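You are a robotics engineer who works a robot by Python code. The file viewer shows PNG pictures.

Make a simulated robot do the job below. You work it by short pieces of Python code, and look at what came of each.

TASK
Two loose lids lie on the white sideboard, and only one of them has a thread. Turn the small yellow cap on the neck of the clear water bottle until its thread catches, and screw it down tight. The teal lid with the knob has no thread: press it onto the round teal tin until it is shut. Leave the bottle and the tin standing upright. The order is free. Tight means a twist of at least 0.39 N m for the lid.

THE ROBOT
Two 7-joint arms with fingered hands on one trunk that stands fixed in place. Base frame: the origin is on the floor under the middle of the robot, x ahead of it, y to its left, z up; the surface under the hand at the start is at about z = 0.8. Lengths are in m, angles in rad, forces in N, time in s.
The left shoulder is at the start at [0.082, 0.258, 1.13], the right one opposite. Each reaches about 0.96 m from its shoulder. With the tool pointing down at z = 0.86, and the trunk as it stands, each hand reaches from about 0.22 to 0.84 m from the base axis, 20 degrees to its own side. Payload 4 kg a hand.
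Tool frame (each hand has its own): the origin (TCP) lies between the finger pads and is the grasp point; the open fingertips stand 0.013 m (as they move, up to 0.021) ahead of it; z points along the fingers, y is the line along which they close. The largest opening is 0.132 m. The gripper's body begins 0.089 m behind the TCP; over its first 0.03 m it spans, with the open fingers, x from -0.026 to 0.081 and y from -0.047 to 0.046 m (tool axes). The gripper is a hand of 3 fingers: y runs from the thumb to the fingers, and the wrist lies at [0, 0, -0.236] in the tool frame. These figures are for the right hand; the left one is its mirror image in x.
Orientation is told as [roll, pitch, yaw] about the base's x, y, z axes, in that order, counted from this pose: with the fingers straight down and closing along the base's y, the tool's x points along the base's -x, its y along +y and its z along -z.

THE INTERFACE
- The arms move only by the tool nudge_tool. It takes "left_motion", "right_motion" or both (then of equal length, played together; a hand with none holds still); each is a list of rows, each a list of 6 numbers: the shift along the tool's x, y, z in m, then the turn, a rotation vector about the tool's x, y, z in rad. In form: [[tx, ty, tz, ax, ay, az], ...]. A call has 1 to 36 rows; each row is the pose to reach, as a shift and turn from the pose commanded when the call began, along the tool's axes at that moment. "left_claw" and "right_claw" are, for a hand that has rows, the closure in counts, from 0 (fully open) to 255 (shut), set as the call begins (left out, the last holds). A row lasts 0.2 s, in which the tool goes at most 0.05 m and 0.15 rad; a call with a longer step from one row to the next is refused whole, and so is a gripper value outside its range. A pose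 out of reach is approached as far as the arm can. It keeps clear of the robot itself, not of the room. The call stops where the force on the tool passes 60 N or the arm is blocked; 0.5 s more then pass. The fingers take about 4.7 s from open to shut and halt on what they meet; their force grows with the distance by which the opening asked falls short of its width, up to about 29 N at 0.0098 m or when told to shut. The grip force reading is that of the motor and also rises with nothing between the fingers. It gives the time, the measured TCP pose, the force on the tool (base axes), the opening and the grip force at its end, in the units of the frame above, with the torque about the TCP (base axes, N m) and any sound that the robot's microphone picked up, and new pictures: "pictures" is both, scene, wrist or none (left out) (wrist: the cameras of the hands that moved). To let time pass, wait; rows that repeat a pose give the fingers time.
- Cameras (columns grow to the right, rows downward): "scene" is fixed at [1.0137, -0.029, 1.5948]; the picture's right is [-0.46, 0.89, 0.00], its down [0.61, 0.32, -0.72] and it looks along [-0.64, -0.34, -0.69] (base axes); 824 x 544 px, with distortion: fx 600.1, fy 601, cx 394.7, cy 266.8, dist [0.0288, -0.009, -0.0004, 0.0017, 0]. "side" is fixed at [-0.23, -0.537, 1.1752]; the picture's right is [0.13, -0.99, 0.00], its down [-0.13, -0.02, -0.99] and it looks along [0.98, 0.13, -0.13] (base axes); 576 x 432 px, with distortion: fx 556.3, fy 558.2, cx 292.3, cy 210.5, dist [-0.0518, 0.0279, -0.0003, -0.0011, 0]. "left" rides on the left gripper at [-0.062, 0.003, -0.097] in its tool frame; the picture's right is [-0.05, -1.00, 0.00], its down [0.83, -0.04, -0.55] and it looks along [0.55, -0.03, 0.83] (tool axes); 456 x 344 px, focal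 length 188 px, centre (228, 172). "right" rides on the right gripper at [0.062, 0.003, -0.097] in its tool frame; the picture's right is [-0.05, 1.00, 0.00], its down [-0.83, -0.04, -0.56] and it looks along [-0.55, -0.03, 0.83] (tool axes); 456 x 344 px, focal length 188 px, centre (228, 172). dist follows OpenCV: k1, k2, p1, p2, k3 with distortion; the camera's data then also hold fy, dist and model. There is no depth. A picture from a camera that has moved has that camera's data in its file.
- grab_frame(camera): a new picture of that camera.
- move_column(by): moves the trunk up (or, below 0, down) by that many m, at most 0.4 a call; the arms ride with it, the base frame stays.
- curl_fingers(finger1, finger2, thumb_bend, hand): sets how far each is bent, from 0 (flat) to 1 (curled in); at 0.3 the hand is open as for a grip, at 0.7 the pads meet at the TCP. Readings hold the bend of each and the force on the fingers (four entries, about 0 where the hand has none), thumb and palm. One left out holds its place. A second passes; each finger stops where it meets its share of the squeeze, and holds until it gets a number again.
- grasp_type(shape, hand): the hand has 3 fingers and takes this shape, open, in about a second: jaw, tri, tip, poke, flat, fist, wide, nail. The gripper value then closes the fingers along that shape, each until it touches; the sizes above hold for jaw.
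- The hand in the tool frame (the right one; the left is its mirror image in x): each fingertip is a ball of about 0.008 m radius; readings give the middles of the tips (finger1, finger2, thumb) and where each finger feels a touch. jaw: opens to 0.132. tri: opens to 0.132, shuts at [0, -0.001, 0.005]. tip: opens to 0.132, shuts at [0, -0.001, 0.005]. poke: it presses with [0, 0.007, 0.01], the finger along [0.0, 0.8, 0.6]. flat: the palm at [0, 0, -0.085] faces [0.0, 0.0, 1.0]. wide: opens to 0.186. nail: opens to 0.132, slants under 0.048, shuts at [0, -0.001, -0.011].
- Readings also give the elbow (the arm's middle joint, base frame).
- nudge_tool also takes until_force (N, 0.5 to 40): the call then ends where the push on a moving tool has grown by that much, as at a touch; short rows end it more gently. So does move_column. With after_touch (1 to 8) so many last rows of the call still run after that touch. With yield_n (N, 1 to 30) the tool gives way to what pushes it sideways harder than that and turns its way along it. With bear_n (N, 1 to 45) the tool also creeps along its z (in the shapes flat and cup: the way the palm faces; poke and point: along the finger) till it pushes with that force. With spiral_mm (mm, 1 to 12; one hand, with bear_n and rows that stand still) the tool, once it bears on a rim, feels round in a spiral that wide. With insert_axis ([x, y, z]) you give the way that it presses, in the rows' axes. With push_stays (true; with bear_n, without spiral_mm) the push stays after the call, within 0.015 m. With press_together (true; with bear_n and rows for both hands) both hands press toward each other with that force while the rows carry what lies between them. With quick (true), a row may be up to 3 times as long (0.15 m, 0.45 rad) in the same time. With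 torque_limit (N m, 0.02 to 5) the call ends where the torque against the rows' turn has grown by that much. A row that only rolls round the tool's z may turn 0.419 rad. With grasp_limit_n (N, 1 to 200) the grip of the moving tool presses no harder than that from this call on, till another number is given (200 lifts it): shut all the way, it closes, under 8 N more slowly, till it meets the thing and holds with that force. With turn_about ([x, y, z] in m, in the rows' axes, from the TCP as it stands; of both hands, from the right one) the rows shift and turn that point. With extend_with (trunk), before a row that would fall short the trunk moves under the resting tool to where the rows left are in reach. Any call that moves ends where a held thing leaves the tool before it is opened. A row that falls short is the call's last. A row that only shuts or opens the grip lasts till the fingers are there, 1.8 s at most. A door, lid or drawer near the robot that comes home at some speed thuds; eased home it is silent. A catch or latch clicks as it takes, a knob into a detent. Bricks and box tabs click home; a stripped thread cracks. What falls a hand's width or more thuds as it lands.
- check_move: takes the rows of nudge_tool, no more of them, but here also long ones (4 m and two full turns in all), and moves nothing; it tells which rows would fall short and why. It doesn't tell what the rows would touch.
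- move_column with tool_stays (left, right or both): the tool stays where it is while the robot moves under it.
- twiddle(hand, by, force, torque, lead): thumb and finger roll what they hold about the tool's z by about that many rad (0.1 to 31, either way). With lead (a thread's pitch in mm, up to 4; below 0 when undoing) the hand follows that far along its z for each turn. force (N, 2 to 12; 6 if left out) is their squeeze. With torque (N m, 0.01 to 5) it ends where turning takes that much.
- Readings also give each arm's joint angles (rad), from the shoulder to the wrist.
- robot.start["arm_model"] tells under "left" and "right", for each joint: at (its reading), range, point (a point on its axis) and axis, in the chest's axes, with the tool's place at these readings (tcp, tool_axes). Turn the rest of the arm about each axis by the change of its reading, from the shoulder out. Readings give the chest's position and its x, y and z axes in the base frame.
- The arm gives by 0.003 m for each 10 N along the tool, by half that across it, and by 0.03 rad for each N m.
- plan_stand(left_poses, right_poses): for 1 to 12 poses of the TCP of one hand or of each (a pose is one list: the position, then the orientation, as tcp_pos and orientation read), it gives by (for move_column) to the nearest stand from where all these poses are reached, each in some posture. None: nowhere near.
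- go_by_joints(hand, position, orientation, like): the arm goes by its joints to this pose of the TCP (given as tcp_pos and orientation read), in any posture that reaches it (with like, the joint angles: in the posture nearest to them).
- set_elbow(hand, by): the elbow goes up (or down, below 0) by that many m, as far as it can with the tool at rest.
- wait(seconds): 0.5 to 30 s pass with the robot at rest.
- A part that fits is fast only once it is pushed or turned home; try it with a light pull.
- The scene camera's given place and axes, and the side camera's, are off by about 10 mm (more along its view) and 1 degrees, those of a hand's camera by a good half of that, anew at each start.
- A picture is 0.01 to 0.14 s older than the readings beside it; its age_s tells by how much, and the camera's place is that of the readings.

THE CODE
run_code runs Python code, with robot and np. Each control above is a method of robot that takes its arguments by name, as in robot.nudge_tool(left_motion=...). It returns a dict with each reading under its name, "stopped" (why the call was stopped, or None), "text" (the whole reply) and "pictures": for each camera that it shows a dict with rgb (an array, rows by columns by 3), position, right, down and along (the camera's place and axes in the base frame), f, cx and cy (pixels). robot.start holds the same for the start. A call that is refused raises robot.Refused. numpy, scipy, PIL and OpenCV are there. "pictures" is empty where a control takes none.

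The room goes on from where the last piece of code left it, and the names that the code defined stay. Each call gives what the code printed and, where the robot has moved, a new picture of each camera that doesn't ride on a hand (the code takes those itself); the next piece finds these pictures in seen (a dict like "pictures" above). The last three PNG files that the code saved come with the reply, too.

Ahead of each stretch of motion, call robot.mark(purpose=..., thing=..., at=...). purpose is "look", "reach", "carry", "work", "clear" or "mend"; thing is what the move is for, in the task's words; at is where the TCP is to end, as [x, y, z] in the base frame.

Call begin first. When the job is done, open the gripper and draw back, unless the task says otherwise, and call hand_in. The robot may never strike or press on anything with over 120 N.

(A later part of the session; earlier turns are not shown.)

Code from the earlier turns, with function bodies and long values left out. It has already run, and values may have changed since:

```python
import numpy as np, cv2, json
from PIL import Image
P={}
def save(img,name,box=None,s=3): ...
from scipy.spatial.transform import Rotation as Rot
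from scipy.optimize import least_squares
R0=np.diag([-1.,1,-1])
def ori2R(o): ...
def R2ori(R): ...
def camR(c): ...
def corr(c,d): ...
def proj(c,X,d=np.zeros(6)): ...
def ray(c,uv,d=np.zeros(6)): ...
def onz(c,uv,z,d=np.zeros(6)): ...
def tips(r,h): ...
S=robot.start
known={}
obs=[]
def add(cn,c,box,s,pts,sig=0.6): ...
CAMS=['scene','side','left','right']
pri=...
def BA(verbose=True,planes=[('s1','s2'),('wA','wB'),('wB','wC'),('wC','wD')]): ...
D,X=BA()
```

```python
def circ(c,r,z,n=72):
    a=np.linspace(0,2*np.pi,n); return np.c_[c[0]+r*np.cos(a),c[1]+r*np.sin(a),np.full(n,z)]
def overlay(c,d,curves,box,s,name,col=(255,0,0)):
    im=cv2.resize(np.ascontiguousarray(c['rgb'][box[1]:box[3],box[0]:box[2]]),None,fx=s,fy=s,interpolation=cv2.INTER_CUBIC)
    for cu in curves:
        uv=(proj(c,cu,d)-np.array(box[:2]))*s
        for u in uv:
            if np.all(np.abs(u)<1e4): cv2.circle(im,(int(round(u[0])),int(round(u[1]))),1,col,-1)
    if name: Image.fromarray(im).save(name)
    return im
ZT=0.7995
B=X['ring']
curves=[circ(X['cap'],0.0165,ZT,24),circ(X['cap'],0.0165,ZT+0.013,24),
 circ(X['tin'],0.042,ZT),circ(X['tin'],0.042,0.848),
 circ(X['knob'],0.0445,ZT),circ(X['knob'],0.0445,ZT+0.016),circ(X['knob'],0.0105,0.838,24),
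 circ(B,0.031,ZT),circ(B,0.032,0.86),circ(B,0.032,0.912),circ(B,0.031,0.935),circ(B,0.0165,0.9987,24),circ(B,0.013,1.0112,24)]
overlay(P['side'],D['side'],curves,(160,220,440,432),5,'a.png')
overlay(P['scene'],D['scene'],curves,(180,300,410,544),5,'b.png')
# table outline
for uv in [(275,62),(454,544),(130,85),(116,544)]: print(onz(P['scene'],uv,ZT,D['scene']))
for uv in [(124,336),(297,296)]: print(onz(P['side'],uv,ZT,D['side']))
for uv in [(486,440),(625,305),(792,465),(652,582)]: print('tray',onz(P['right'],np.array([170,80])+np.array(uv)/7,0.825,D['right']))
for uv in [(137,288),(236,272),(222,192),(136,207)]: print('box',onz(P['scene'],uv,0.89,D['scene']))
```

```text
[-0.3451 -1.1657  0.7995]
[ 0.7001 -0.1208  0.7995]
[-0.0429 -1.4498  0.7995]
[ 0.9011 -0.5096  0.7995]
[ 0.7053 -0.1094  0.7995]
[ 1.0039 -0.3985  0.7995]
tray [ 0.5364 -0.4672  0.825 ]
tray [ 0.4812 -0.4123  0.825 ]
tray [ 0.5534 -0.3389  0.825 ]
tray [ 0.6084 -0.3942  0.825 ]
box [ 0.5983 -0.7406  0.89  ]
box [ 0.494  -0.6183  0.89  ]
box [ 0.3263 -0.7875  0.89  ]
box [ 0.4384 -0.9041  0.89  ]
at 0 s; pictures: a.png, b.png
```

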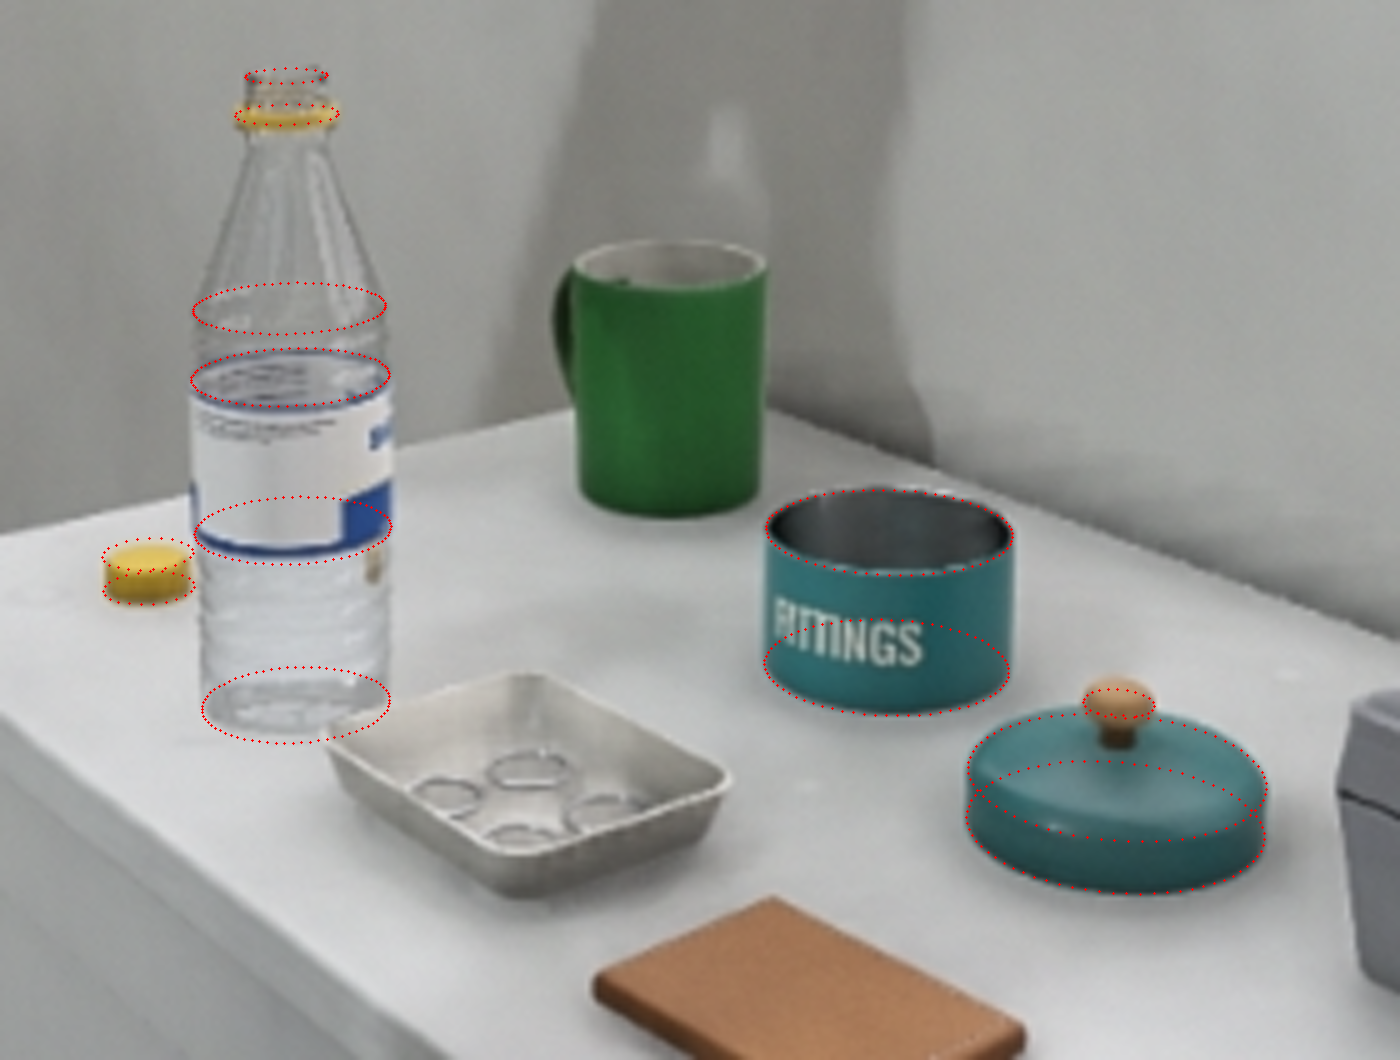

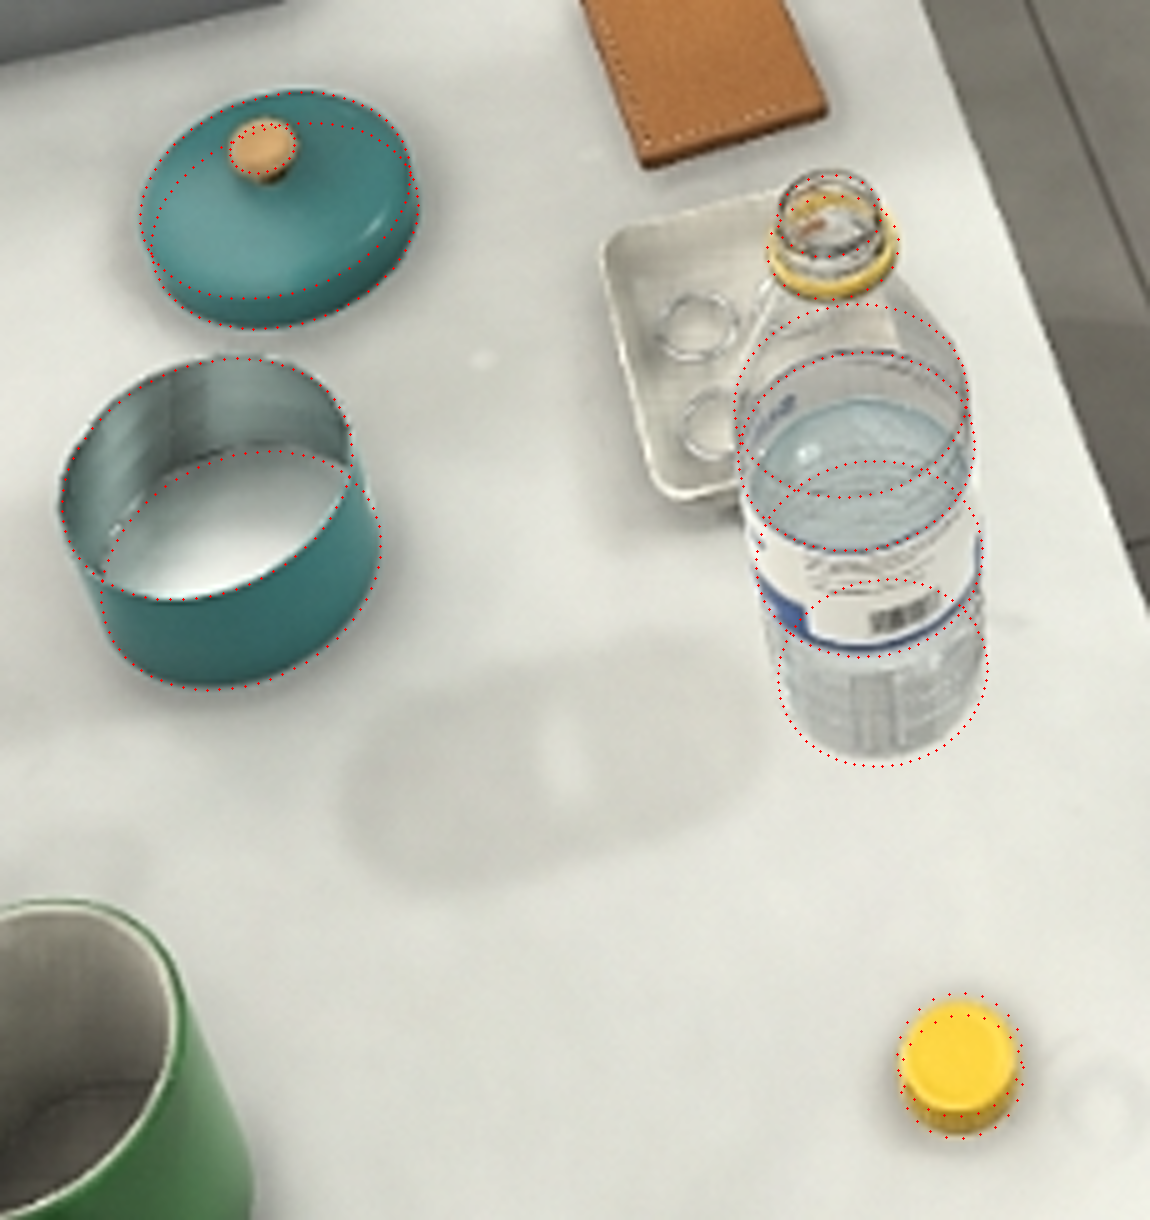

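```python
from scipy.interpolate import CubicSpline, PchipInterpolator
AM=robot.start['arm_model']
last=robot.start
def fk(h,q,r=None):
    r=r or last
    m=AM[h]; R=np.eye(3); t=np.zeros(3); pts=[]; axs=[]
    for i in range(7):
        p=np.array(m['point'][i]); a=np.array(m['axis'][i]); a=a/np.linalg.norm(a)
        pts.append(R@p+t); axs.append(R@a)
        Ri=Rot.from_rotvec(a*(q[i]-m['at'][i])).as_matrix()
        t=t+R@(p-Ri@p); R=R@Ri
    C=np.array(r['chest axes']).T; c=np.array(r['chest position'])
    tcp=C@(R@np.array(m['tcp'])+t)+c
    Rt=C@R@np.array(m['tool_axes']).T
    return tcp,Rt,np.array(pts)@C.T+c,np.array(axs)@C.T
for h in ['left','right']:
    a=fk(h,S[h+'_joint angles']); print(a[0],a[1],a[2])
def ik(h,p,R,q0,w=0.02):
    rg=np.array(AM[h]['range'])
    def f(q):
        t,Rt,_,_=fk(h,q); return np.r_[(t-p)*10,Rot.from_matrix(R.T@Rt).as_rotvec()*3,w*(q-q0)]
    s=least_squares(f,np.clip(q0,rg[:,0]+1e-3,rg[:,1]-1e-3),bounds=(rg[:,0],rg[:,1])); return s.x,np.linalg.norm(s.fun[:6])
def pose(h,r=None):
    r=r or last; return np.array(r[h+'_tcp_pos']),ori2R(r[h+'_orientation'])
def down(yaw): return ori2R([0,0,yaw])
def ease(n,ramp=0.25):
    t=(np.arange(n)+0.5)/n; v=np.minimum(1,np.minimum(t,1-t)/ramp); s=np.cumsum(v); return s/s[-1]
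def bez(ctrl,s):
    ctrl=np.array(ctrl,float); u=np.linspace(0,1,400)
    from math import comb
    k=len(ctrl)-1
    c=sum(comb(k,i)*(u**i*(1-u)**(k-i))[:,None]*ctrl[i] for i in range(k+1))
    L=np.r_[0,np.cumsum(np.linalg.norm(np.diff(c,axis=0),axis=1))]
    if L[-1]<1e-9: return np.repeat(ctrl[:1],len(s),0)
    return np.c_[[np.interp(s*L[-1],L,c[:,j]) for j in range(3)]].T
def path(h,ctrl,R1,n,start=None,rot_span=(0,1)):
    p0,Ra=start or pose(h); s=ease(n)
    ps=bez([p0]+list(ctrl),s)
    rv=Rot.from_matrix(Ra.T@R1).as_rotvec() if R1 is not None else np.zeros(3)
    sr=np.clip((s-rot_span[0])/(rot_span[1]-rot_span[0]),0,1)
    rows=np.c_[(ps-p0)@Ra,sr[:,None]*rv]
    d=np.diff(np.vstack([np.zeros(6),rows]),axis=0)
    print('max step',np.linalg.norm(d[:,:3],axis=1).max().round(4),np.linalg.norm(d[:,3:],axis=1).max().round(3))
    return rows.tolist()
def simulate(h,rows,start=None,q=None):
    p0,Ra=start or pose(h); q=np.array(last[h+'_joint angles']) if q is None else q; out=[]
    for r in rows:
        q,e=ik(h,p0+Ra@np.array(r[:3]),Ra@Rot.from_rotvec(r[3:]).as_matrix(),q); out.append((q,e))
    return out
KN=X['knob'].copy(); TIN=X['tin'].copy(); CAP=X['cap'].copy(); MO=X['mouth'].copy()
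rows=path('right',[[KN[0],KN[1],1.08],[KN[0],KN[1],0.90]],down(1.2),18)
print(robot.check_move(right_motion=rows)['text'])
q=simulate('right',rows)[-1][0]; print(q,fk('right',q)[2][3])
st=(np.r_[KN[:2],0.9],down(1.2))
for ctrl,yaw in [([np.r_[KN[:2],0.846]],1.2),([np.r_[KN[:2],0.93],np.r_[TIN[:2],0.89]],1.2),([np.r_[TIN[:2],1.1],np.r_[CAP[:2],1.1],np.r_[CAP[:2],0.82]],3.1),([np.r_[CAP[:2],1.08],np.r_[MO[:2],1.03]],4.2)]:
    rw=path('right',ctrl,down(yaw),20,start=st); o=simulate('right',rw,st,q); q=o[-1][0]
    print(q,o[-1][1],fk('right',q)[2][3]); st=(ctrl[-1],down(yaw))
def sideR(A,tilt=0):
    z=np.array([np.cos(A)*np.cos(tilt),np.sin(A)*np.cos(tilt),-np.sin(tilt)]); y=np.array([-np.sin(A),np.cos(A),0]); return np.c_[np.cross(y,z),y,z]
RL=sideR(np.radians(-50))
print(robot.plan_stand(left_poses=[list(np.r_[MO[:2],0.885,R2ori(RL)])],right_poses=[[*KN[:2],0.846,0,0,1.2],[*TIN[:2],0.88,0,0,1.2],[*CAP[:2],0.818,0,0,3.1],[*MO[:2],1.03,0,0,-2]])['text'])
print(robot.plan_stand(left_poses=[[*CAP[:2],0.818,0,0,0],[*MO[:2],1.03,0,0,0]])['text'])
```

```text
[ 0.4837 -0.0362  1.2015] [[-1.     -0.0009  0.0035]
 [-0.0009  1.     -0.0013]
 [-0.0035 -0.0014 -1.    ]] [[ 0.0809  0.1845  1.1302]
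 [ 0.0809  0.2581  1.1302]
 [ 0.1683  0.2782  1.1787]
 [ 0.3756  0.2945  1.2982]
 [ 0.4457  0.2079  1.3512]
 [ 0.4829 -0.0359  1.4378]
 [ 0.4831 -0.036   1.3828]]
[ 0.3585 -0.4874  1.241 ] [[-1.      0.0014  0.002 ]
 [ 0.0015  1.     -0.0013]
 [-0.0021 -0.0012 -1.    ]] [[ 0.0809 -0.1848  1.1302]
 [ 0.0808 -0.2583  1.1302]
 [ 0.0544 -0.3412  1.1833]
 [ 0.0211 -0.5354  1.32  ]
 [ 0.1251 -0.5582  1.3821]
 [ 0.358  -0.4871  1.4774]
 [ 0.3581 -0.4872  1.4224]]
max step 0.031 0.088
every row is in reach
right fingertips at the last pose, as now bent (base frame): [[0.493, -0.564, 0.897], [0.502, -0.542, 0.897], [0.636, -0.607, 0.898]]
[-0.4676  2.0487  0.253   1.2617 -1.0495  1.2542  0.2009] [ 0.2077 -0.5563  1.2374]
max step 0.0036 0.0
[-0.5932  2.0492  0.2671  1.2542 -1.0302  1.1459  0.1929] 3.1039856307823414e-07 [ 0.2205 -0.556   1.2211]
max step 0.0114 0.0
[-0.863   2.3797  0.4389  0.9246 -0.7849  1.2428  0.1897] 2.658905854079654e-06 [ 0.3193 -0.4831  1.2252]
max step 0.0342 0.127
[-1.1519  2.5656  0.9813  1.1009 -1.1792  1.1869 -1.1232] 0.24645980761599678 [ 0.3775 -0.4214  1.173 ]
max step 0.0197 0.073
[-0.9927  2.2476  1.3809  1.3517 -1.3719  1.7105 -2.1792] 2.068945061249578e-06 [ 0.3046 -0.5038  1.2083]
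solution.py:74: UserWarning: Gimbal lock detected. Setting third angle to zero since it is not possible to uniquely determine all angles.
by: 0.0
by: None
at 0 s; pictures: scene, side
```

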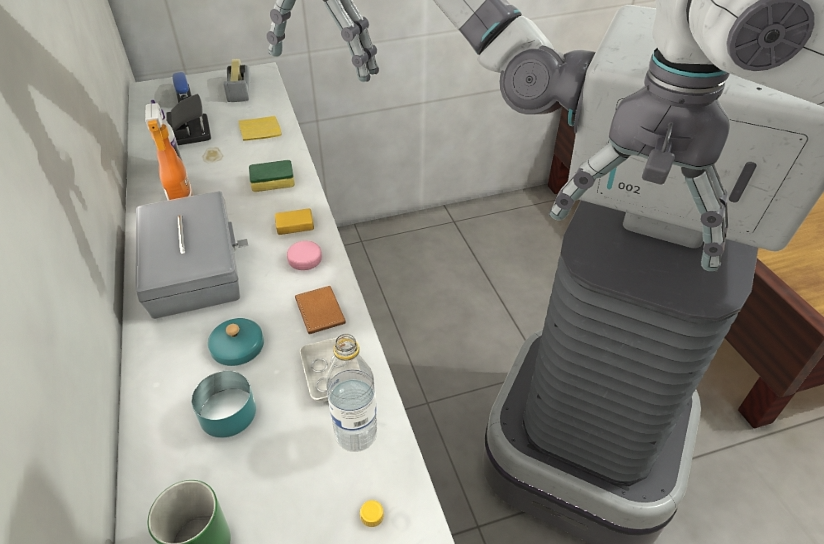

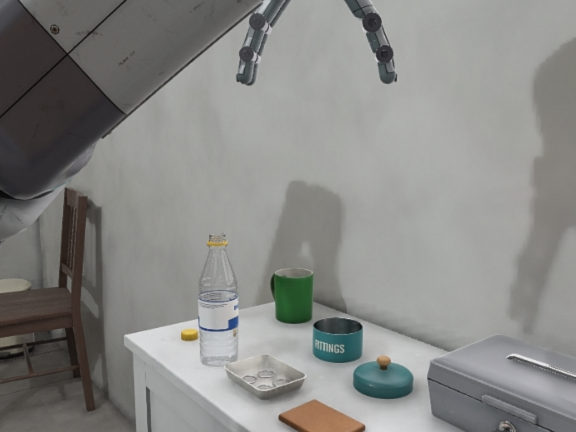

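```python
import warnings; warnings.filterwarnings('ignore')
def swivel(h,q):
    _,_,pts,_=fk(h,q); s,e,w=pts[1],pts[3],pts[5]
    u=(w-s)/np.linalg.norm(w-s); up=np.array([0,0,1.])-u*u[2]; up/=np.linalg.norm(up); out=np.cross(u,up)*(1 if h=='right' else -1)
    return np.arctan2((e-s)@out,(e-s)@up)
def iks(h,p,R,sw,q0):
    rg=np.array(AM[h]['range'])
    def f(q):
        t,Rt,_,_=fk(h,q); return np.r_[(t-p)*10,Rot.from_matrix(R.T@Rt).as_rotvec()*3,0.3*np.angle(np.exp(1j*(swivel(h,q)-sw)))]
    s=least_squares(f,np.clip(q0,rg[:,0]+1e-3,rg[:,1]-1e-3),bounds=(rg[:,0],rg[:,1])); return s.x,np.linalg.norm(s.fun)
def segd(p,a,b):
    t=np.clip((p-a)@(b-a)/((b-a)@(b-a)),0,1); return np.linalg.norm(p-a-t*(b-a))
print('now',np.degrees(swivel('right',S['right_joint angles'])),np.degrees(swivel('left',S['left_joint angles'])))
for name,p,yaw in [('prelid',np.r_[KN[:2],0.95],1.2),('lid',np.r_[KN[:2],0.846],1.2),('tin',np.r_[TIN[:2],0.88],1.2),('cap',np.r_[CAP[:2],0.818],3.1),('mouth',np.r_[MO[:2],1.03],4.2)]:
    q=np.array([2.,0.2,-1.57,1.2,0,1.5,0.5-yaw])
    for sw in [-20,0,15,30,45,60]:
        q,e=iks('right',p,down(yaw),np.radians(sw),q); pts=fk('right',q)[2]
        print(name,sw,q.round(2),round(e,3),pts[3].round(3),'forearm-mouth',round(segd(MO,pts[4],pts[5]),3))
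```

```text
now 79.65360071977554 81.82077293931091
prelid -20 [ 2.59  1.17 -2.57  1.21 -1.23  1.47  0.24] 0.486 [ 0.203 -0.565  1.217] forearm-mouth 0.322
prelid 0 [ 2.59  1.18 -2.57  1.21 -1.23  1.47  0.24] 0.382 [ 0.201 -0.566  1.216] forearm-mouth 0.322
prelid 15 [ 2.59  1.18 -2.57  1.22 -1.23  1.47  0.24] 0.304 [ 0.2   -0.566  1.216] forearm-mouth 0.322
prelid 30 [ 2.6   1.19 -2.57  1.22 -1.24  1.47  0.24] 0.227 [ 0.198 -0.567  1.215] forearm-mouth 0.323
prelid 45 [ 2.6   1.19 -2.57  1.22 -1.24  1.47  0.24] 0.149 [ 0.197 -0.568  1.215] forearm-mouth 0.323
prelid 60 [ 2.61  1.2  -2.57  1.23 -1.24  1.47  0.25] 0.071 [ 0.196 -0.568  1.214] forearm-mouth 0.323
lid -20 [ 2.38  1.18 -2.57  1.21 -1.2   1.26  0.23] 0.454 [ 0.216 -0.566  1.188] forearm-mouth 0.28
lid 0 [ 2.38  1.19 -2.57  1.22 -1.21  1.26  0.24] 0.35 [ 0.214 -0.567  1.188] forearm-mouth 0.28
lid 15 [ 2.38  1.19 -2.57  1.22 -1.21  1.26  0.24] 0.272 [ 0.213 -0.568  1.188] forearm-mouth 0.28
lid 30 [ 2.39  1.2  -2.57  1.23 -1.22  1.26  0.24] 0.194 [ 0.212 -0.568  1.188] forearm-mouth 0.281
lid 45 [ 2.39  1.2  -2.57  1.23 -1.22  1.26  0.24] 0.116 [ 0.21  -0.569  1.188] forearm-mouth 0.281
lid 60 [ 2.4   1.2  -2.57  1.24 -1.22  1.26  0.24] 0.038 [ 0.209 -0.569  1.187] forearm-mouth 0.281
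tin -20 [ 2.21  0.8  -2.57  0.9  -0.89  1.27  0.22] 0.396 [ 0.32  -0.489  1.208] forearm-mouth 0.227
tin 0 [ 2.21  0.8  -2.57  0.9  -0.89  1.27  0.22] 0.291 [ 0.319 -0.49   1.208] forearm-mouth 0.227
tin 15 [ 2.21  0.8  -2.57  0.9  -0.89  1.27  0.22] 0.213 [ 0.319 -0.49   1.208] forearm-mouth 0.227
tin 30 [ 2.21  0.8  -2.57  0.91 -0.9   1.27  0.22] 0.135 [ 0.318 -0.49   1.208] forearm-mouth 0.227
tin 45 [ 2.21  0.8  -2.57  0.91 -0.9   1.27  0.22] 0.056 [ 0.318 -0.491  1.209] forearm-mouth 0.227
tin 60 [ 2.17  0.83 -2.46  0.9  -0.98  1.3   0.24] 0.0 [ 0.315 -0.496  1.199] forearm-mouth 0.228
cap -20 [ 2.1   0.36 -2.57  0.99 -0.76  1.1  -1.27] 0.348 [ 0.397 -0.362  1.205] forearm-mouth 0.096
cap 0 [ 2.1   0.36 -2.57  0.99 -0.76  1.1  -1.27] 0.244 [ 0.397 -0.362  1.205] forearm-mouth 0.096
cap 15 [ 2.1   0.36 -2.57  0.98 -0.76  1.1  -1.27] 0.165 [ 0.397 -0.362  1.204] forearm-mouth 0.096
cap 30 [ 2.1   0.36 -2.57  0.98 -0.76  1.1  -1.27] 0.087 [ 0.397 -0.362  1.204] forearm-mouth 0.095
cap 45 [ 2.1   0.36 -2.57  0.98 -0.75  1.1  -1.27] 0.008 [ 0.397 -0.362  1.204] forearm-mouth 0.095
cap 60 [ 1.99  0.45 -2.28  0.95 -1.03  1.2  -1.2 ] 0.0 [ 0.395 -0.384  1.174] forearm-mouth 0.085
mouth -20 [ 2.63  0.68 -2.57  1.38 -0.89  1.39 -2.32] 0.393 [ 0.283 -0.46   1.317] forearm-mouth 0.255
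mouth 0 [ 2.63  0.69 -2.57  1.38 -0.89  1.39 -2.32] 0.289 [ 0.282 -0.461  1.317] forearm-mouth 0.255
mouth 15 [ 2.63  0.69 -2.57  1.39 -0.89  1.39 -2.32] 0.21 [ 0.282 -0.461  1.317] forearm-mouth 0.255
mouth 30 [ 2.63  0.69 -2.57  1.39 -0.89  1.38 -2.32] 0.132 [ 0.282 -0.462  1.317] forearm-mouth 0.255
mouth 45 [ 2.63  0.69 -2.57  1.39 -0.89  1.38 -2.32] 0.054 [ 0.281 -0.462  1.316] forearm-mouth 0.255
mouth 60 [ 2.58  0.74 -2.46  1.38 -0.97  1.43 -2.29] 0.0 [ 0.284 -0.473  1.301] forearm-mouth 0.255
at 0 s; pictures: none, as the robot has not moved
```

```python
def wall(p): return (1.409-(p[0]-p[1]))/np.sqrt(2)
q0=np.array(S['right_joint angles'])
for sw in [78,90]:
    q1,e=iks('right',np.r_[KN[:2],0.94],down(1.2),np.radians(sw),np.array([2.5,1.2,-2.4,1.23,-1.35,1.47,0.25])); print(q1,e)
    for s in np.linspace(0,1,11):
        t,R,pts,_=fk('right',q0+s*(q1-q0)); print(round(s,1),t.round(3),R2ori(R).round(2),'wall',round(wall(t),3),round(wall(pts[5]),3),'elbow',pts[3].round(2))
print(robot.check_move(right_motion=path('right',[np.r_[CAP[:2],1.2],np.r_[CAP[:2],0.82]],down(3.0),30))['text'])
```

```text
[ 2.479   1.2488 -2.382   1.2336 -1.3305  1.5026  0.262 ] 7.862999484105025e-11
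0.0 [ 0.359 -0.487  1.241] [-0. -0. -0.] wall 0.398 0.399 elbow [ 0.02 -0.54  1.32]
0.1 [ 0.359 -0.536  1.205] [ 0.12 -0.06  0.02] wall 0.363 0.353 elbow [ 0.01 -0.56  1.28]
0.2 [ 0.368 -0.569  1.158] [ 0.21 -0.11  0.07] wall 0.333 0.313 elbow [ 0.01 -0.57  1.24]
0.3 [ 0.386 -0.586  1.107] [ 0.29 -0.17  0.15] wall 0.309 0.277 elbow [ 0.02 -0.59  1.2 ]
0.4 [ 0.411 -0.588  1.057] [ 0.33 -0.21  0.25] wall 0.29 0.247 elbow [ 0.04 -0.59  1.17]
0.5 [ 0.442 -0.579  1.013] [ 0.34 -0.25  0.38] wall 0.275 0.224 elbow [ 0.06 -0.6   1.15]
0.6 [ 0.474 -0.564  0.977] [ 0.31 -0.27  0.54] wall 0.263 0.208 elbow [ 0.09 -0.6   1.13]
0.7 [ 0.504 -0.55   0.95 ] [ 0.25 -0.27  0.72] wall 0.251 0.198 elbow [ 0.13 -0.6   1.13]
0.8 [ 0.53  -0.545  0.934] [ 0.16 -0.22  0.89] wall 0.236 0.192 elbow [ 0.15 -0.59  1.14]
0.9 [ 0.552 -0.554  0.93 ] [ 0.08 -0.13  1.06] wall 0.215 0.189 elbow [ 0.18 -0.58  1.17]
1.0 [ 0.568 -0.58   0.94 ] [-0.   0.   1.2] wall 0.185 0.185 elbow [ 0.19 -0.57  1.19]
[ 2.0239  1.3159 -1.7532  1.2284 -1.5307  1.6337  0.279 ] 9.002742502132736e-14
0.0 [ 0.359 -0.487  1.241] [-0. -0. -0.] wall 0.398 0.399 elbow [ 0.02 -0.54  1.32]
0.1 [ 0.362 -0.532  1.212] [ 0.07 -0.05  0.04] wall 0.364 0.359 elbow [ 0.01 -0.55  1.29]
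0.2 [ 0.37  -0.567  1.175] [ 0.14 -0.1   0.09] wall 0.334 0.323 elbow [ 0.01 -0.57  1.25]
0.3 [ 0.383 -0.591  1.133] [ 0.18 -0.14  0.17] wall 0.307 0.291 elbow [ 0.02 -0.58  1.22]
0.4 [ 0.403 -0.604  1.089] [ 0.21 -0.17  0.27] wall 0.284 0.262 elbow [ 0.03 -0.59  1.19]
0.5 [ 0.427 -0.607  1.048] [ 0.21 -0.19  0.39] wall 0.265 0.237 elbow [ 0.06 -0.6   1.16]
0.6 [ 0.455 -0.603  1.011] [ 0.19 -0.2   0.53] wall 0.248 0.217 elbow [ 0.08 -0.6   1.15]
0.7 [ 0.484 -0.594  0.98 ] [ 0.15 -0.2   0.69] wall 0.234 0.202 elbow [ 0.11 -0.6   1.14]
0.8 [ 0.513 -0.585  0.957] [ 0.1  -0.16  0.86] wall 0.22 0.192 elbow [ 0.14 -0.59  1.13]
0.9 [ 0.541 -0.579  0.944] [ 0.05 -0.1   1.03] wall 0.204 0.187 elbow [ 0.17 -0.59  1.14]
1.0 [ 0.568 -0.58   0.94 ] [0.  0.  1.2] wall 0.185 0.185 elbow [ 0.19 -0.58  1.15]
max step 0.0301 0.133
right hand would fall short: row 23, 24, 25, 26, 27, 28, 29, 30 (row 23: joint 1, 2 at its end (1 is at the shoulder); short by 0.009 m and 0.035 rad; another posture of the arm reaches the last pose; with extend_with the robot looks for a place from which the rows are in reach)
right fingertips at the last pose, as now bent (base frame): [[0.717, -0.308, 0.817], [0.693, -0.304, 0.816], [0.726, -0.158, 0.817]]
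at 0 s; pictures: scene, side
```

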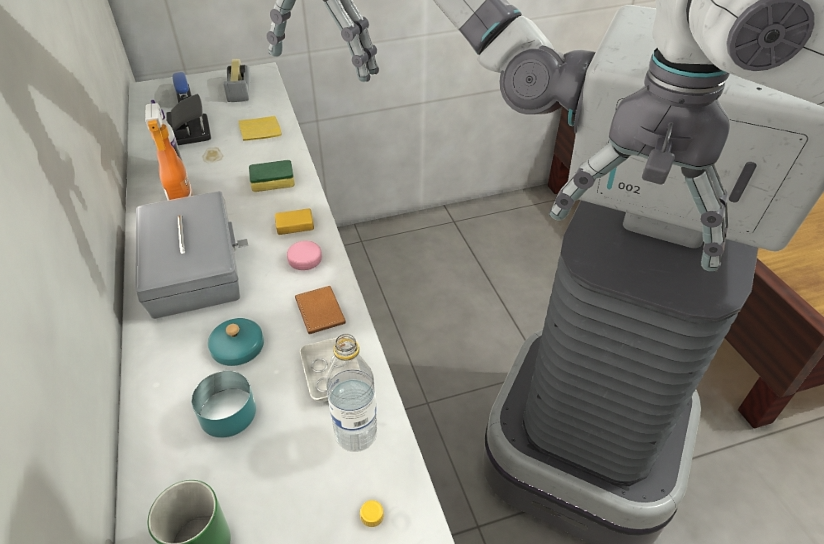

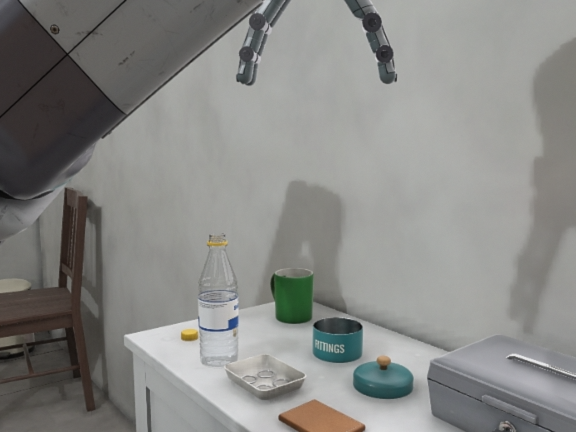

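```python
def show(r,hs=('right',)):
    print('t',r['time'],'stopped:',r['stopped'])
    for h in hs:
        print(h,{k[len(h)+1:]:v for k,v in r.items() if k.startswith(h+'_')})
    ex={k:v for k,v in r.items() if not k.startswith(('left_','right_')) and k not in ('text','pictures','time','stopped','chest axes')}
    print(ex)
def snap(cs=('scene','side','right')):
    return {c:robot.grab_frame(camera=c)['pictures'][c] for c in cs}
q1,e=iks('right',np.r_[KN[:2],0.97],down(1.2),np.radians(82),np.array([2.5,1.2,-2.4,1.23,-1.35,1.47,0.25]))
robot.mark(purpose='reach',thing='teal lid with the knob',at=[float(KN[0]),float(KN[1]),0.846])
last=robot.go_by_joints(hand='right',position=[float(KN[0]),float(KN[1]),0.97],orientation=[0,0,1.2],like=q1.tolist())
print(last['text'])
S1=last; P1=snap()
save(P1['right']['rgb'],'a.png',s=3)
```

```text
time: 5.1
left_tcp_pos: [0.4884, -0.0386, 1.1986]
left_orientation: [0.002, 0.001, -0.001]
left_ft_force: [0.6, 0.4, 0.8]
left_moment: [0.01, -0.02, 0.02]
left_gripper_width: 0.1321
left_grip_force: 0.1
left_shape: jaw
left_bend: [0.3, 0.3, 0.3]
left_finger forces: [0.0, 0.0, 0.0, 0.0, 0.0, 0.0]
left_fingertips: [[-0.012, 0.0739, 0.0046], [0.0131, 0.0733, 0.0054], [-0.0004, -0.0749, 0.0035]]
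left_joint angles: [2.292, 0.199, -1.44, 1.246, -1.154, 1.925, -0.415]
left_elbow: [0.3747, 0.2908, 1.2971]
right_tcp_pos: [0.5683, -0.5795, 0.9707]
right_orientation: [0.002, -0.002, 1.201]
right_ft_force: [0.4, -0.7, 1.0]
right_moment: [-0.01, -0.02, -0.01]
right_gripper_width: 0.1319
right_grip_force: 0.1
right_shape: jaw
right_bend: [0.3, 0.3, 0.3]
right_finger forces: [0.1, 0.0, 0.1, 0.0, 0.0, 0.0]
right_fingertips: [[0.0124, 0.0737, 0.0046], [-0.0121, 0.0744, 0.0051], [0.0006, -0.0757, 0.0036]]
right_joint angles: [2.484, 1.274, -2.271, 1.244, -1.382, 1.602, 0.276]
right_elbow: [0.1896, -0.576, 1.191]
trunk travel left (down, up): [-0.17, 0.291]
chest position: [0.0471, -0.0017, 1.1363]
chest axes: [[0.9753, 0.0005, -0.221], [0.0, 1.0, 0.0022], [0.221, -0.0022, 0.9753]]
at 5 s; pictures: scene, side, a.png
```

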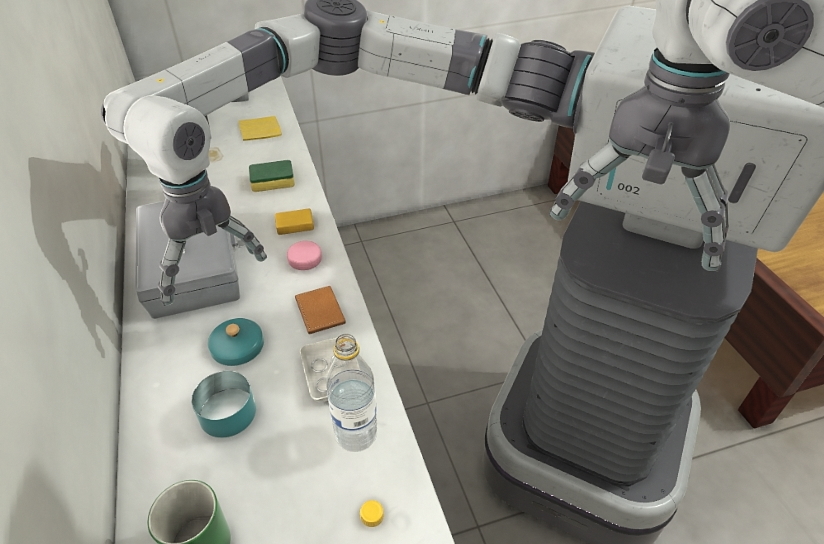

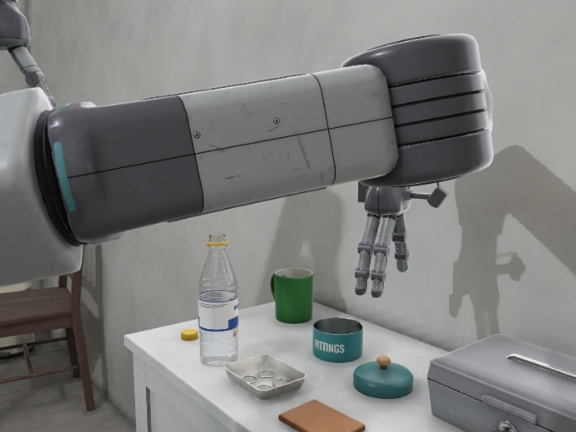

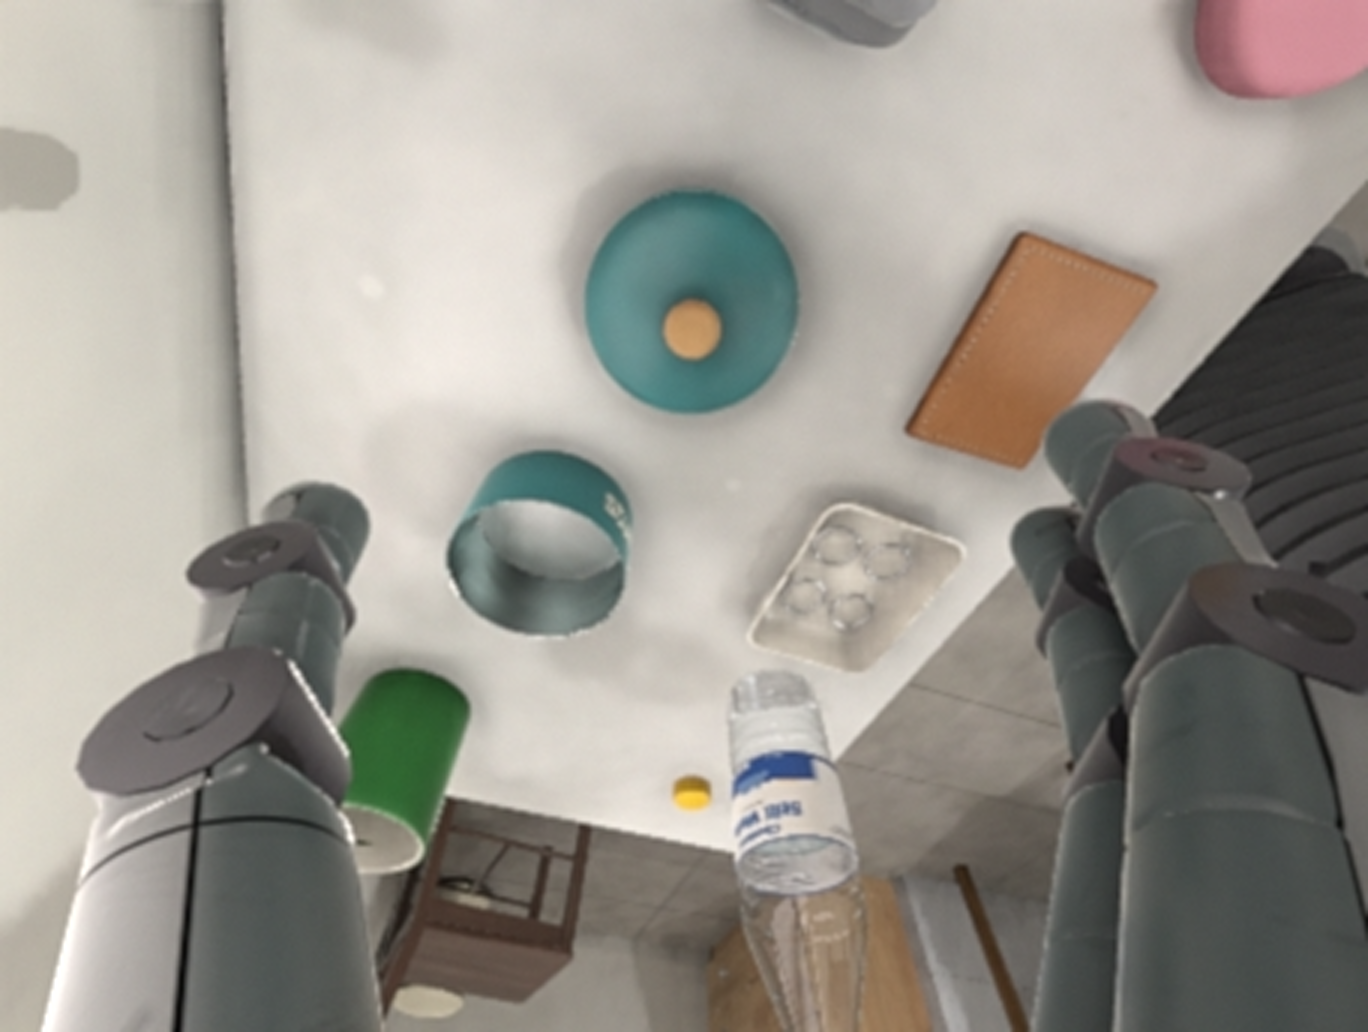

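```python
for n,t in zip(['f1','f2','th'],tips(S1,'right')): known['r'+n+'1']=t
t,R,pts,axs=fk('right',last['right_joint angles']); off=pose('right')[0]-t; pts=pts+off
print(off,pts,axs)
cur=[pts[5]+np.outer(np.arange(-0.12,0.121,0.01),axs[5]),pts[5]+np.outer(np.arange(0,0.3,0.01),-axs[4])]
overlay(P1['scene'],D['scene'],cur+[tips(S1,'right')],(80,0,380,320),4,'a.png')
overlay(P1['side'],D['side'],[tips(S1,'right')],(330,180,460,310),8,'b.png')
overlay(P1['right'],D['right'],curves,(130,50,290,220),7,'c.png')
```

```text
[ 0.0051 -0.0031 -0.0027] [[ 0.087  -0.1873  1.1259]
 [ 0.0871 -0.2608  1.1258]
 [ 0.11   -0.3582  1.1449]
 [ 0.1941 -0.5785  1.1885]
 [ 0.3095 -0.6206  1.1984]
 [ 0.5677 -0.5799  1.2071]
 [ 0.5678 -0.5798  1.1521]] [[ 0.     -1.     -0.0003]
 [ 0.6397  0.0003 -0.7687]
 [ 0.2249 -0.9563  0.1868]
 [-0.0155  0.1881  0.982 ]
 [ 0.9949 -0.0951  0.0338]
 [ 0.0951  0.9955  0.0019]
 [ 0.0027  0.0017 -1.    ]]
at 5 s; pictures: a.png, b.png, c.png
```

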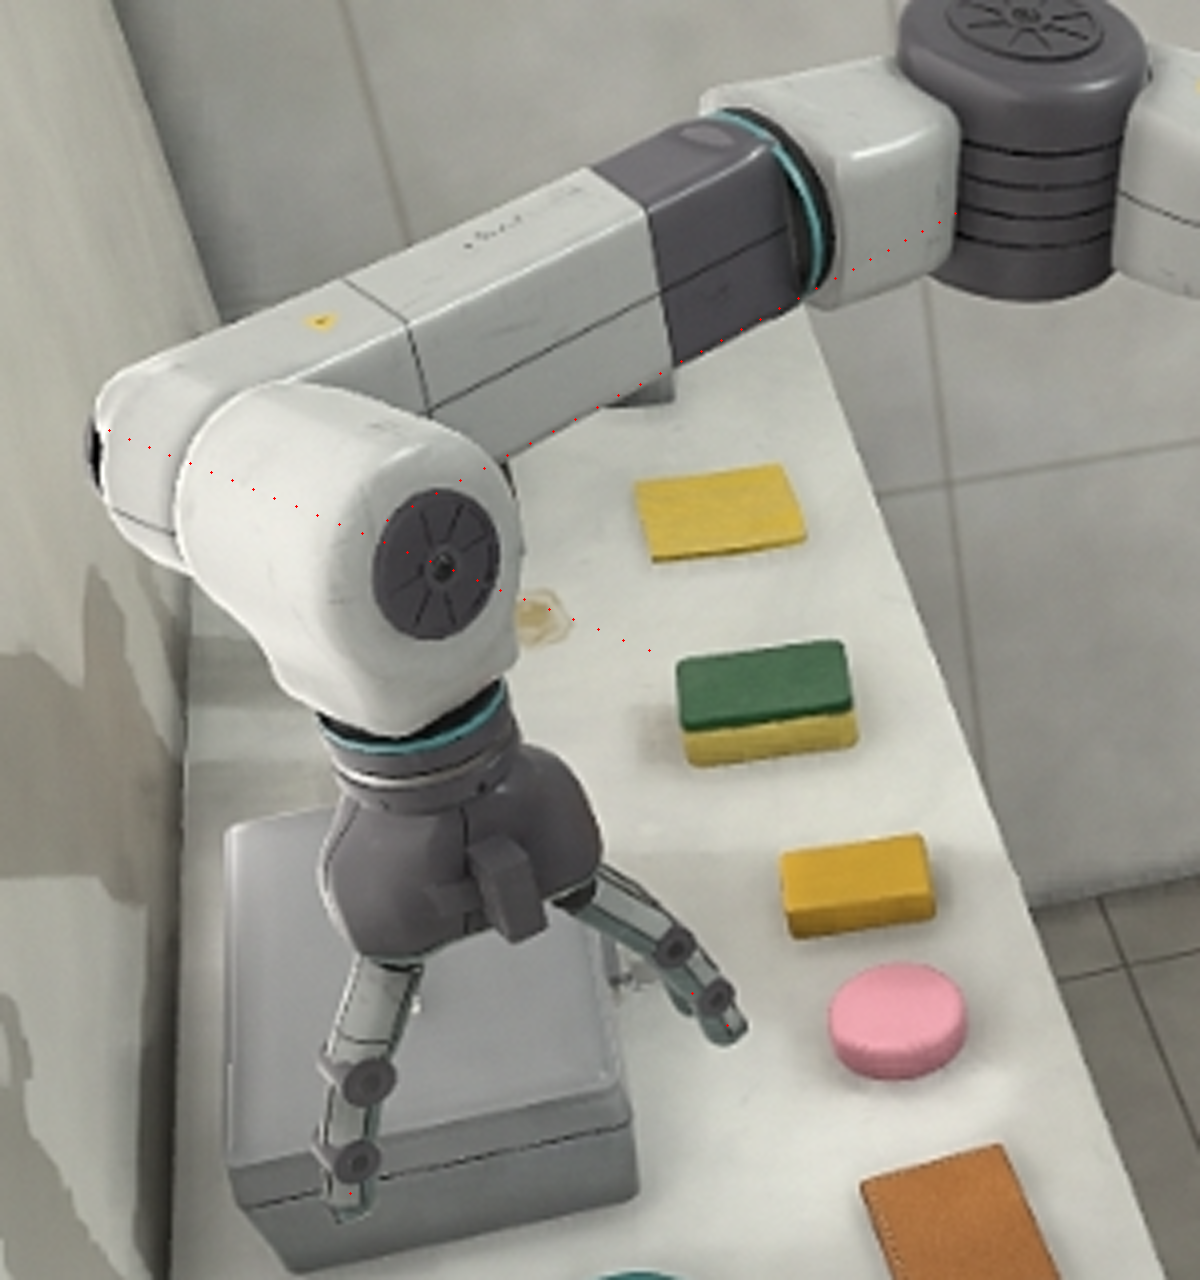

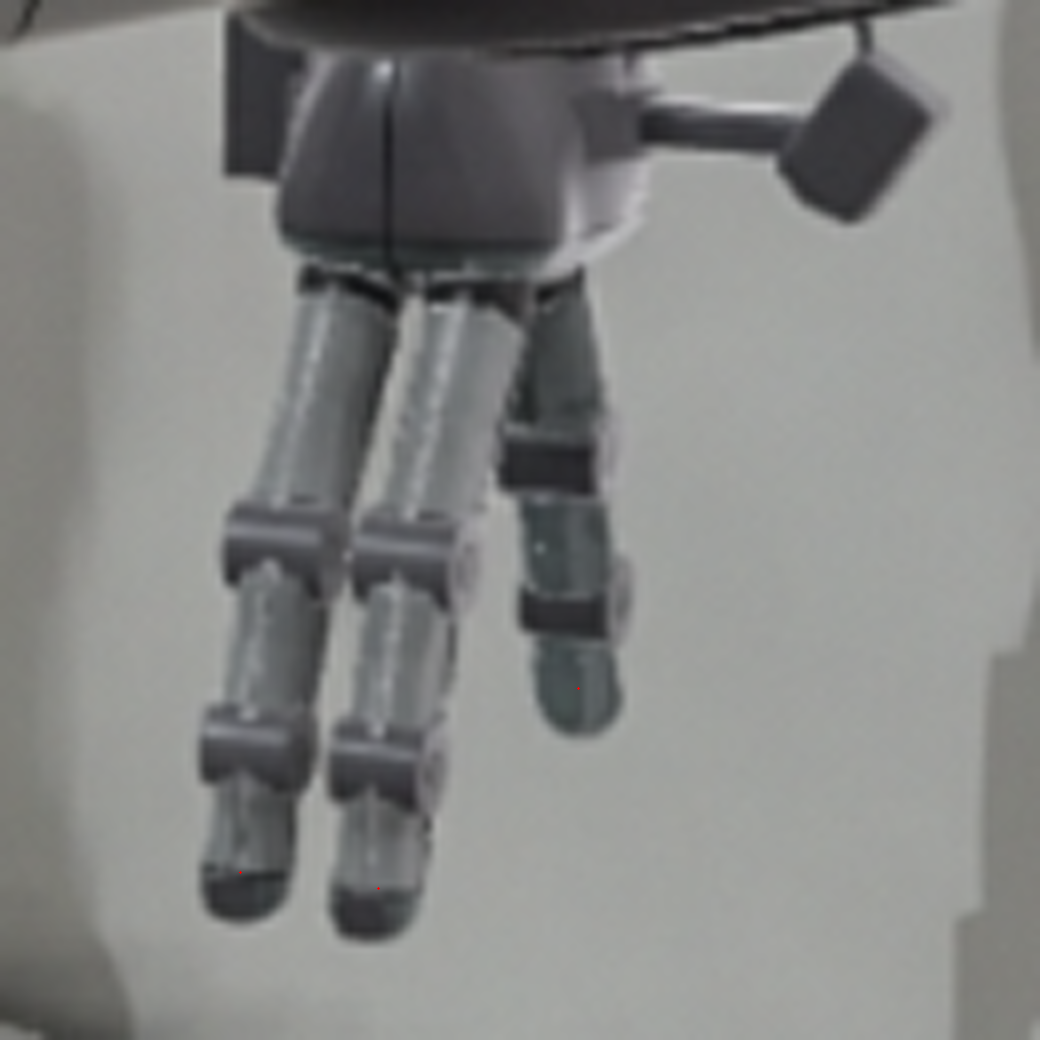

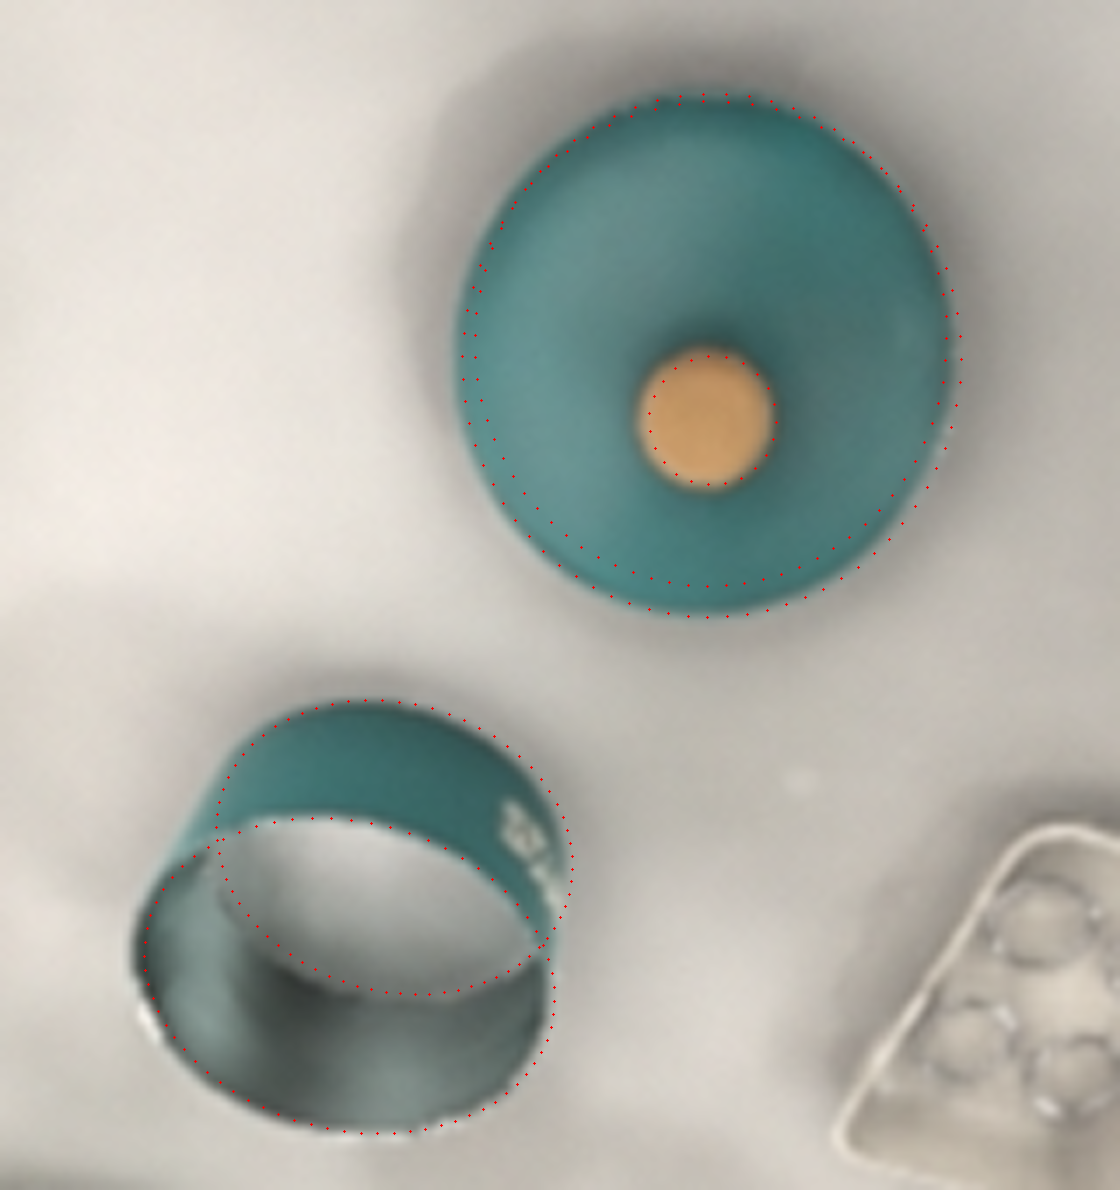

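```python
add('right',P1['right'],(130,50),7,dict(knob=(706,418),s1=(800,780)),0.4)
add('right',P1['right'],(0,0),3,dict(s2=(370,288),wA=(1022,233),wB=(1158,286),wD=(908,431),wC=(1022,469),cap=(692,798)),0.6)
add('side',P1['side'],(330,180),8,dict(rth1=(578,695),rf11=(374,897),rf21=(245,877)),0.6)
add('scene',P1['scene'],(80,0),4,dict(rth1=(350,1200),rf21=(723,1024)),1.0)
D,X=BA()
KN=X['knob'].copy()
rows=path('right',[[KN[0],KN[1],0.849]],down(1.2),16)
last=robot.nudge_tool(right_motion=rows,right_claw=172)
show(last)
S2=last; P2=snap()
save(P2['right']['rgb'],'a.png',s=3)
save(P2['side']['rgb'],'b.png',box=(300,280,460,420),s=7)
```

```text
scene [ 0.0047 -0.0048  0.003  -0.0043 -0.0161  0.0141]
side [ 0.0015  0.0005 -0.0033 -0.0049  0.0107 -0.005 ]
left [ 0.0021  0.0012  0.0113 -0.0013 -0.0073  0.0049]
right [-0.0017 -0.0046  0.0076 -0.0048 -0.001  -0.0086]
cap [ 0.7183 -0.2328  0.812 ] [0.0012 0.0009 0.0012]
knob [ 0.5687 -0.58    0.8389] [0.0007 0.0006 0.001 ]
mouth [ 0.6219 -0.313   1.0122] [0.0013 0.0009 0.0011]
mug [ 0.8526 -0.41    0.8962] [0.0016 0.0013 0.0016]
pink [ 0.3401 -0.5953  0.8172] [0.0011 0.0016 0.002 ]
ring [ 0.623  -0.3126  0.9999] [0.0011 0.0008 0.001 ]
s1 [ 0.5854 -0.4862  0.8002] [0.0007 0.0007 0.0009]
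s2 [ 0.6939 -0.6432  0.8004] [0.0009 0.0008 0.001 ]
tin [ 0.6824 -0.506   0.8492] [0.001  0.0009 0.0012]
wA [ 0.435  -0.5526  0.8062] [0.0007 0.0008 0.0008]
wB [ 0.3851 -0.5086  0.8066] [0.0008 0.001  0.0008]
wC [ 0.4459 -0.4394  0.8068] [0.0007 0.0008 0.0008]
wD [ 0.4949 -0.483   0.807 ] [0.0007 0.0007 0.0008]
yel [ 0.2607 -0.6749  0.8151] [0.0013 0.002  0.0024]
res scene rth1 [ 0.7486 -1.4451]
max step 0.0101 0.0
t 8.8 stopped: None
right {'tcp_pos': [0.5695, -0.5801, 0.8477], 'orientation': [0.002, -0.002, 1.201], 'ft_force': [0.0, -0.1, 0.4], 'moment': [0.01, -0.02, 0.01], 'gripper_width': 0.0424, 'grip_force': 0.2, 'shape': 'jaw', 'bend': [0.57, 0.57, 0.57], 'finger forces': [0.0, 0.0, 0.0, 0.0, 0.0, 0.0], 'fingertips': [[0.0116, 0.029, 0.0059], [-0.0113, 0.0287, 0.0045], [0.0003, -0.0295, 0.0036]], 'joint angles': [2.15, 1.304, -2.152, 1.255, -1.407, 1.377, 0.279], 'elbow': [0.1966, -0.5761, 1.1517]}
{"right joints allow a turn about the tool's z of": [2.618, -3.142], 'trunk travel left (down, up)': [-0.17, 0.291], 'chest position': [0.047, -0.0016, 1.1366]}
at 9 s; pictures: scene, side, a.png, b.png
```

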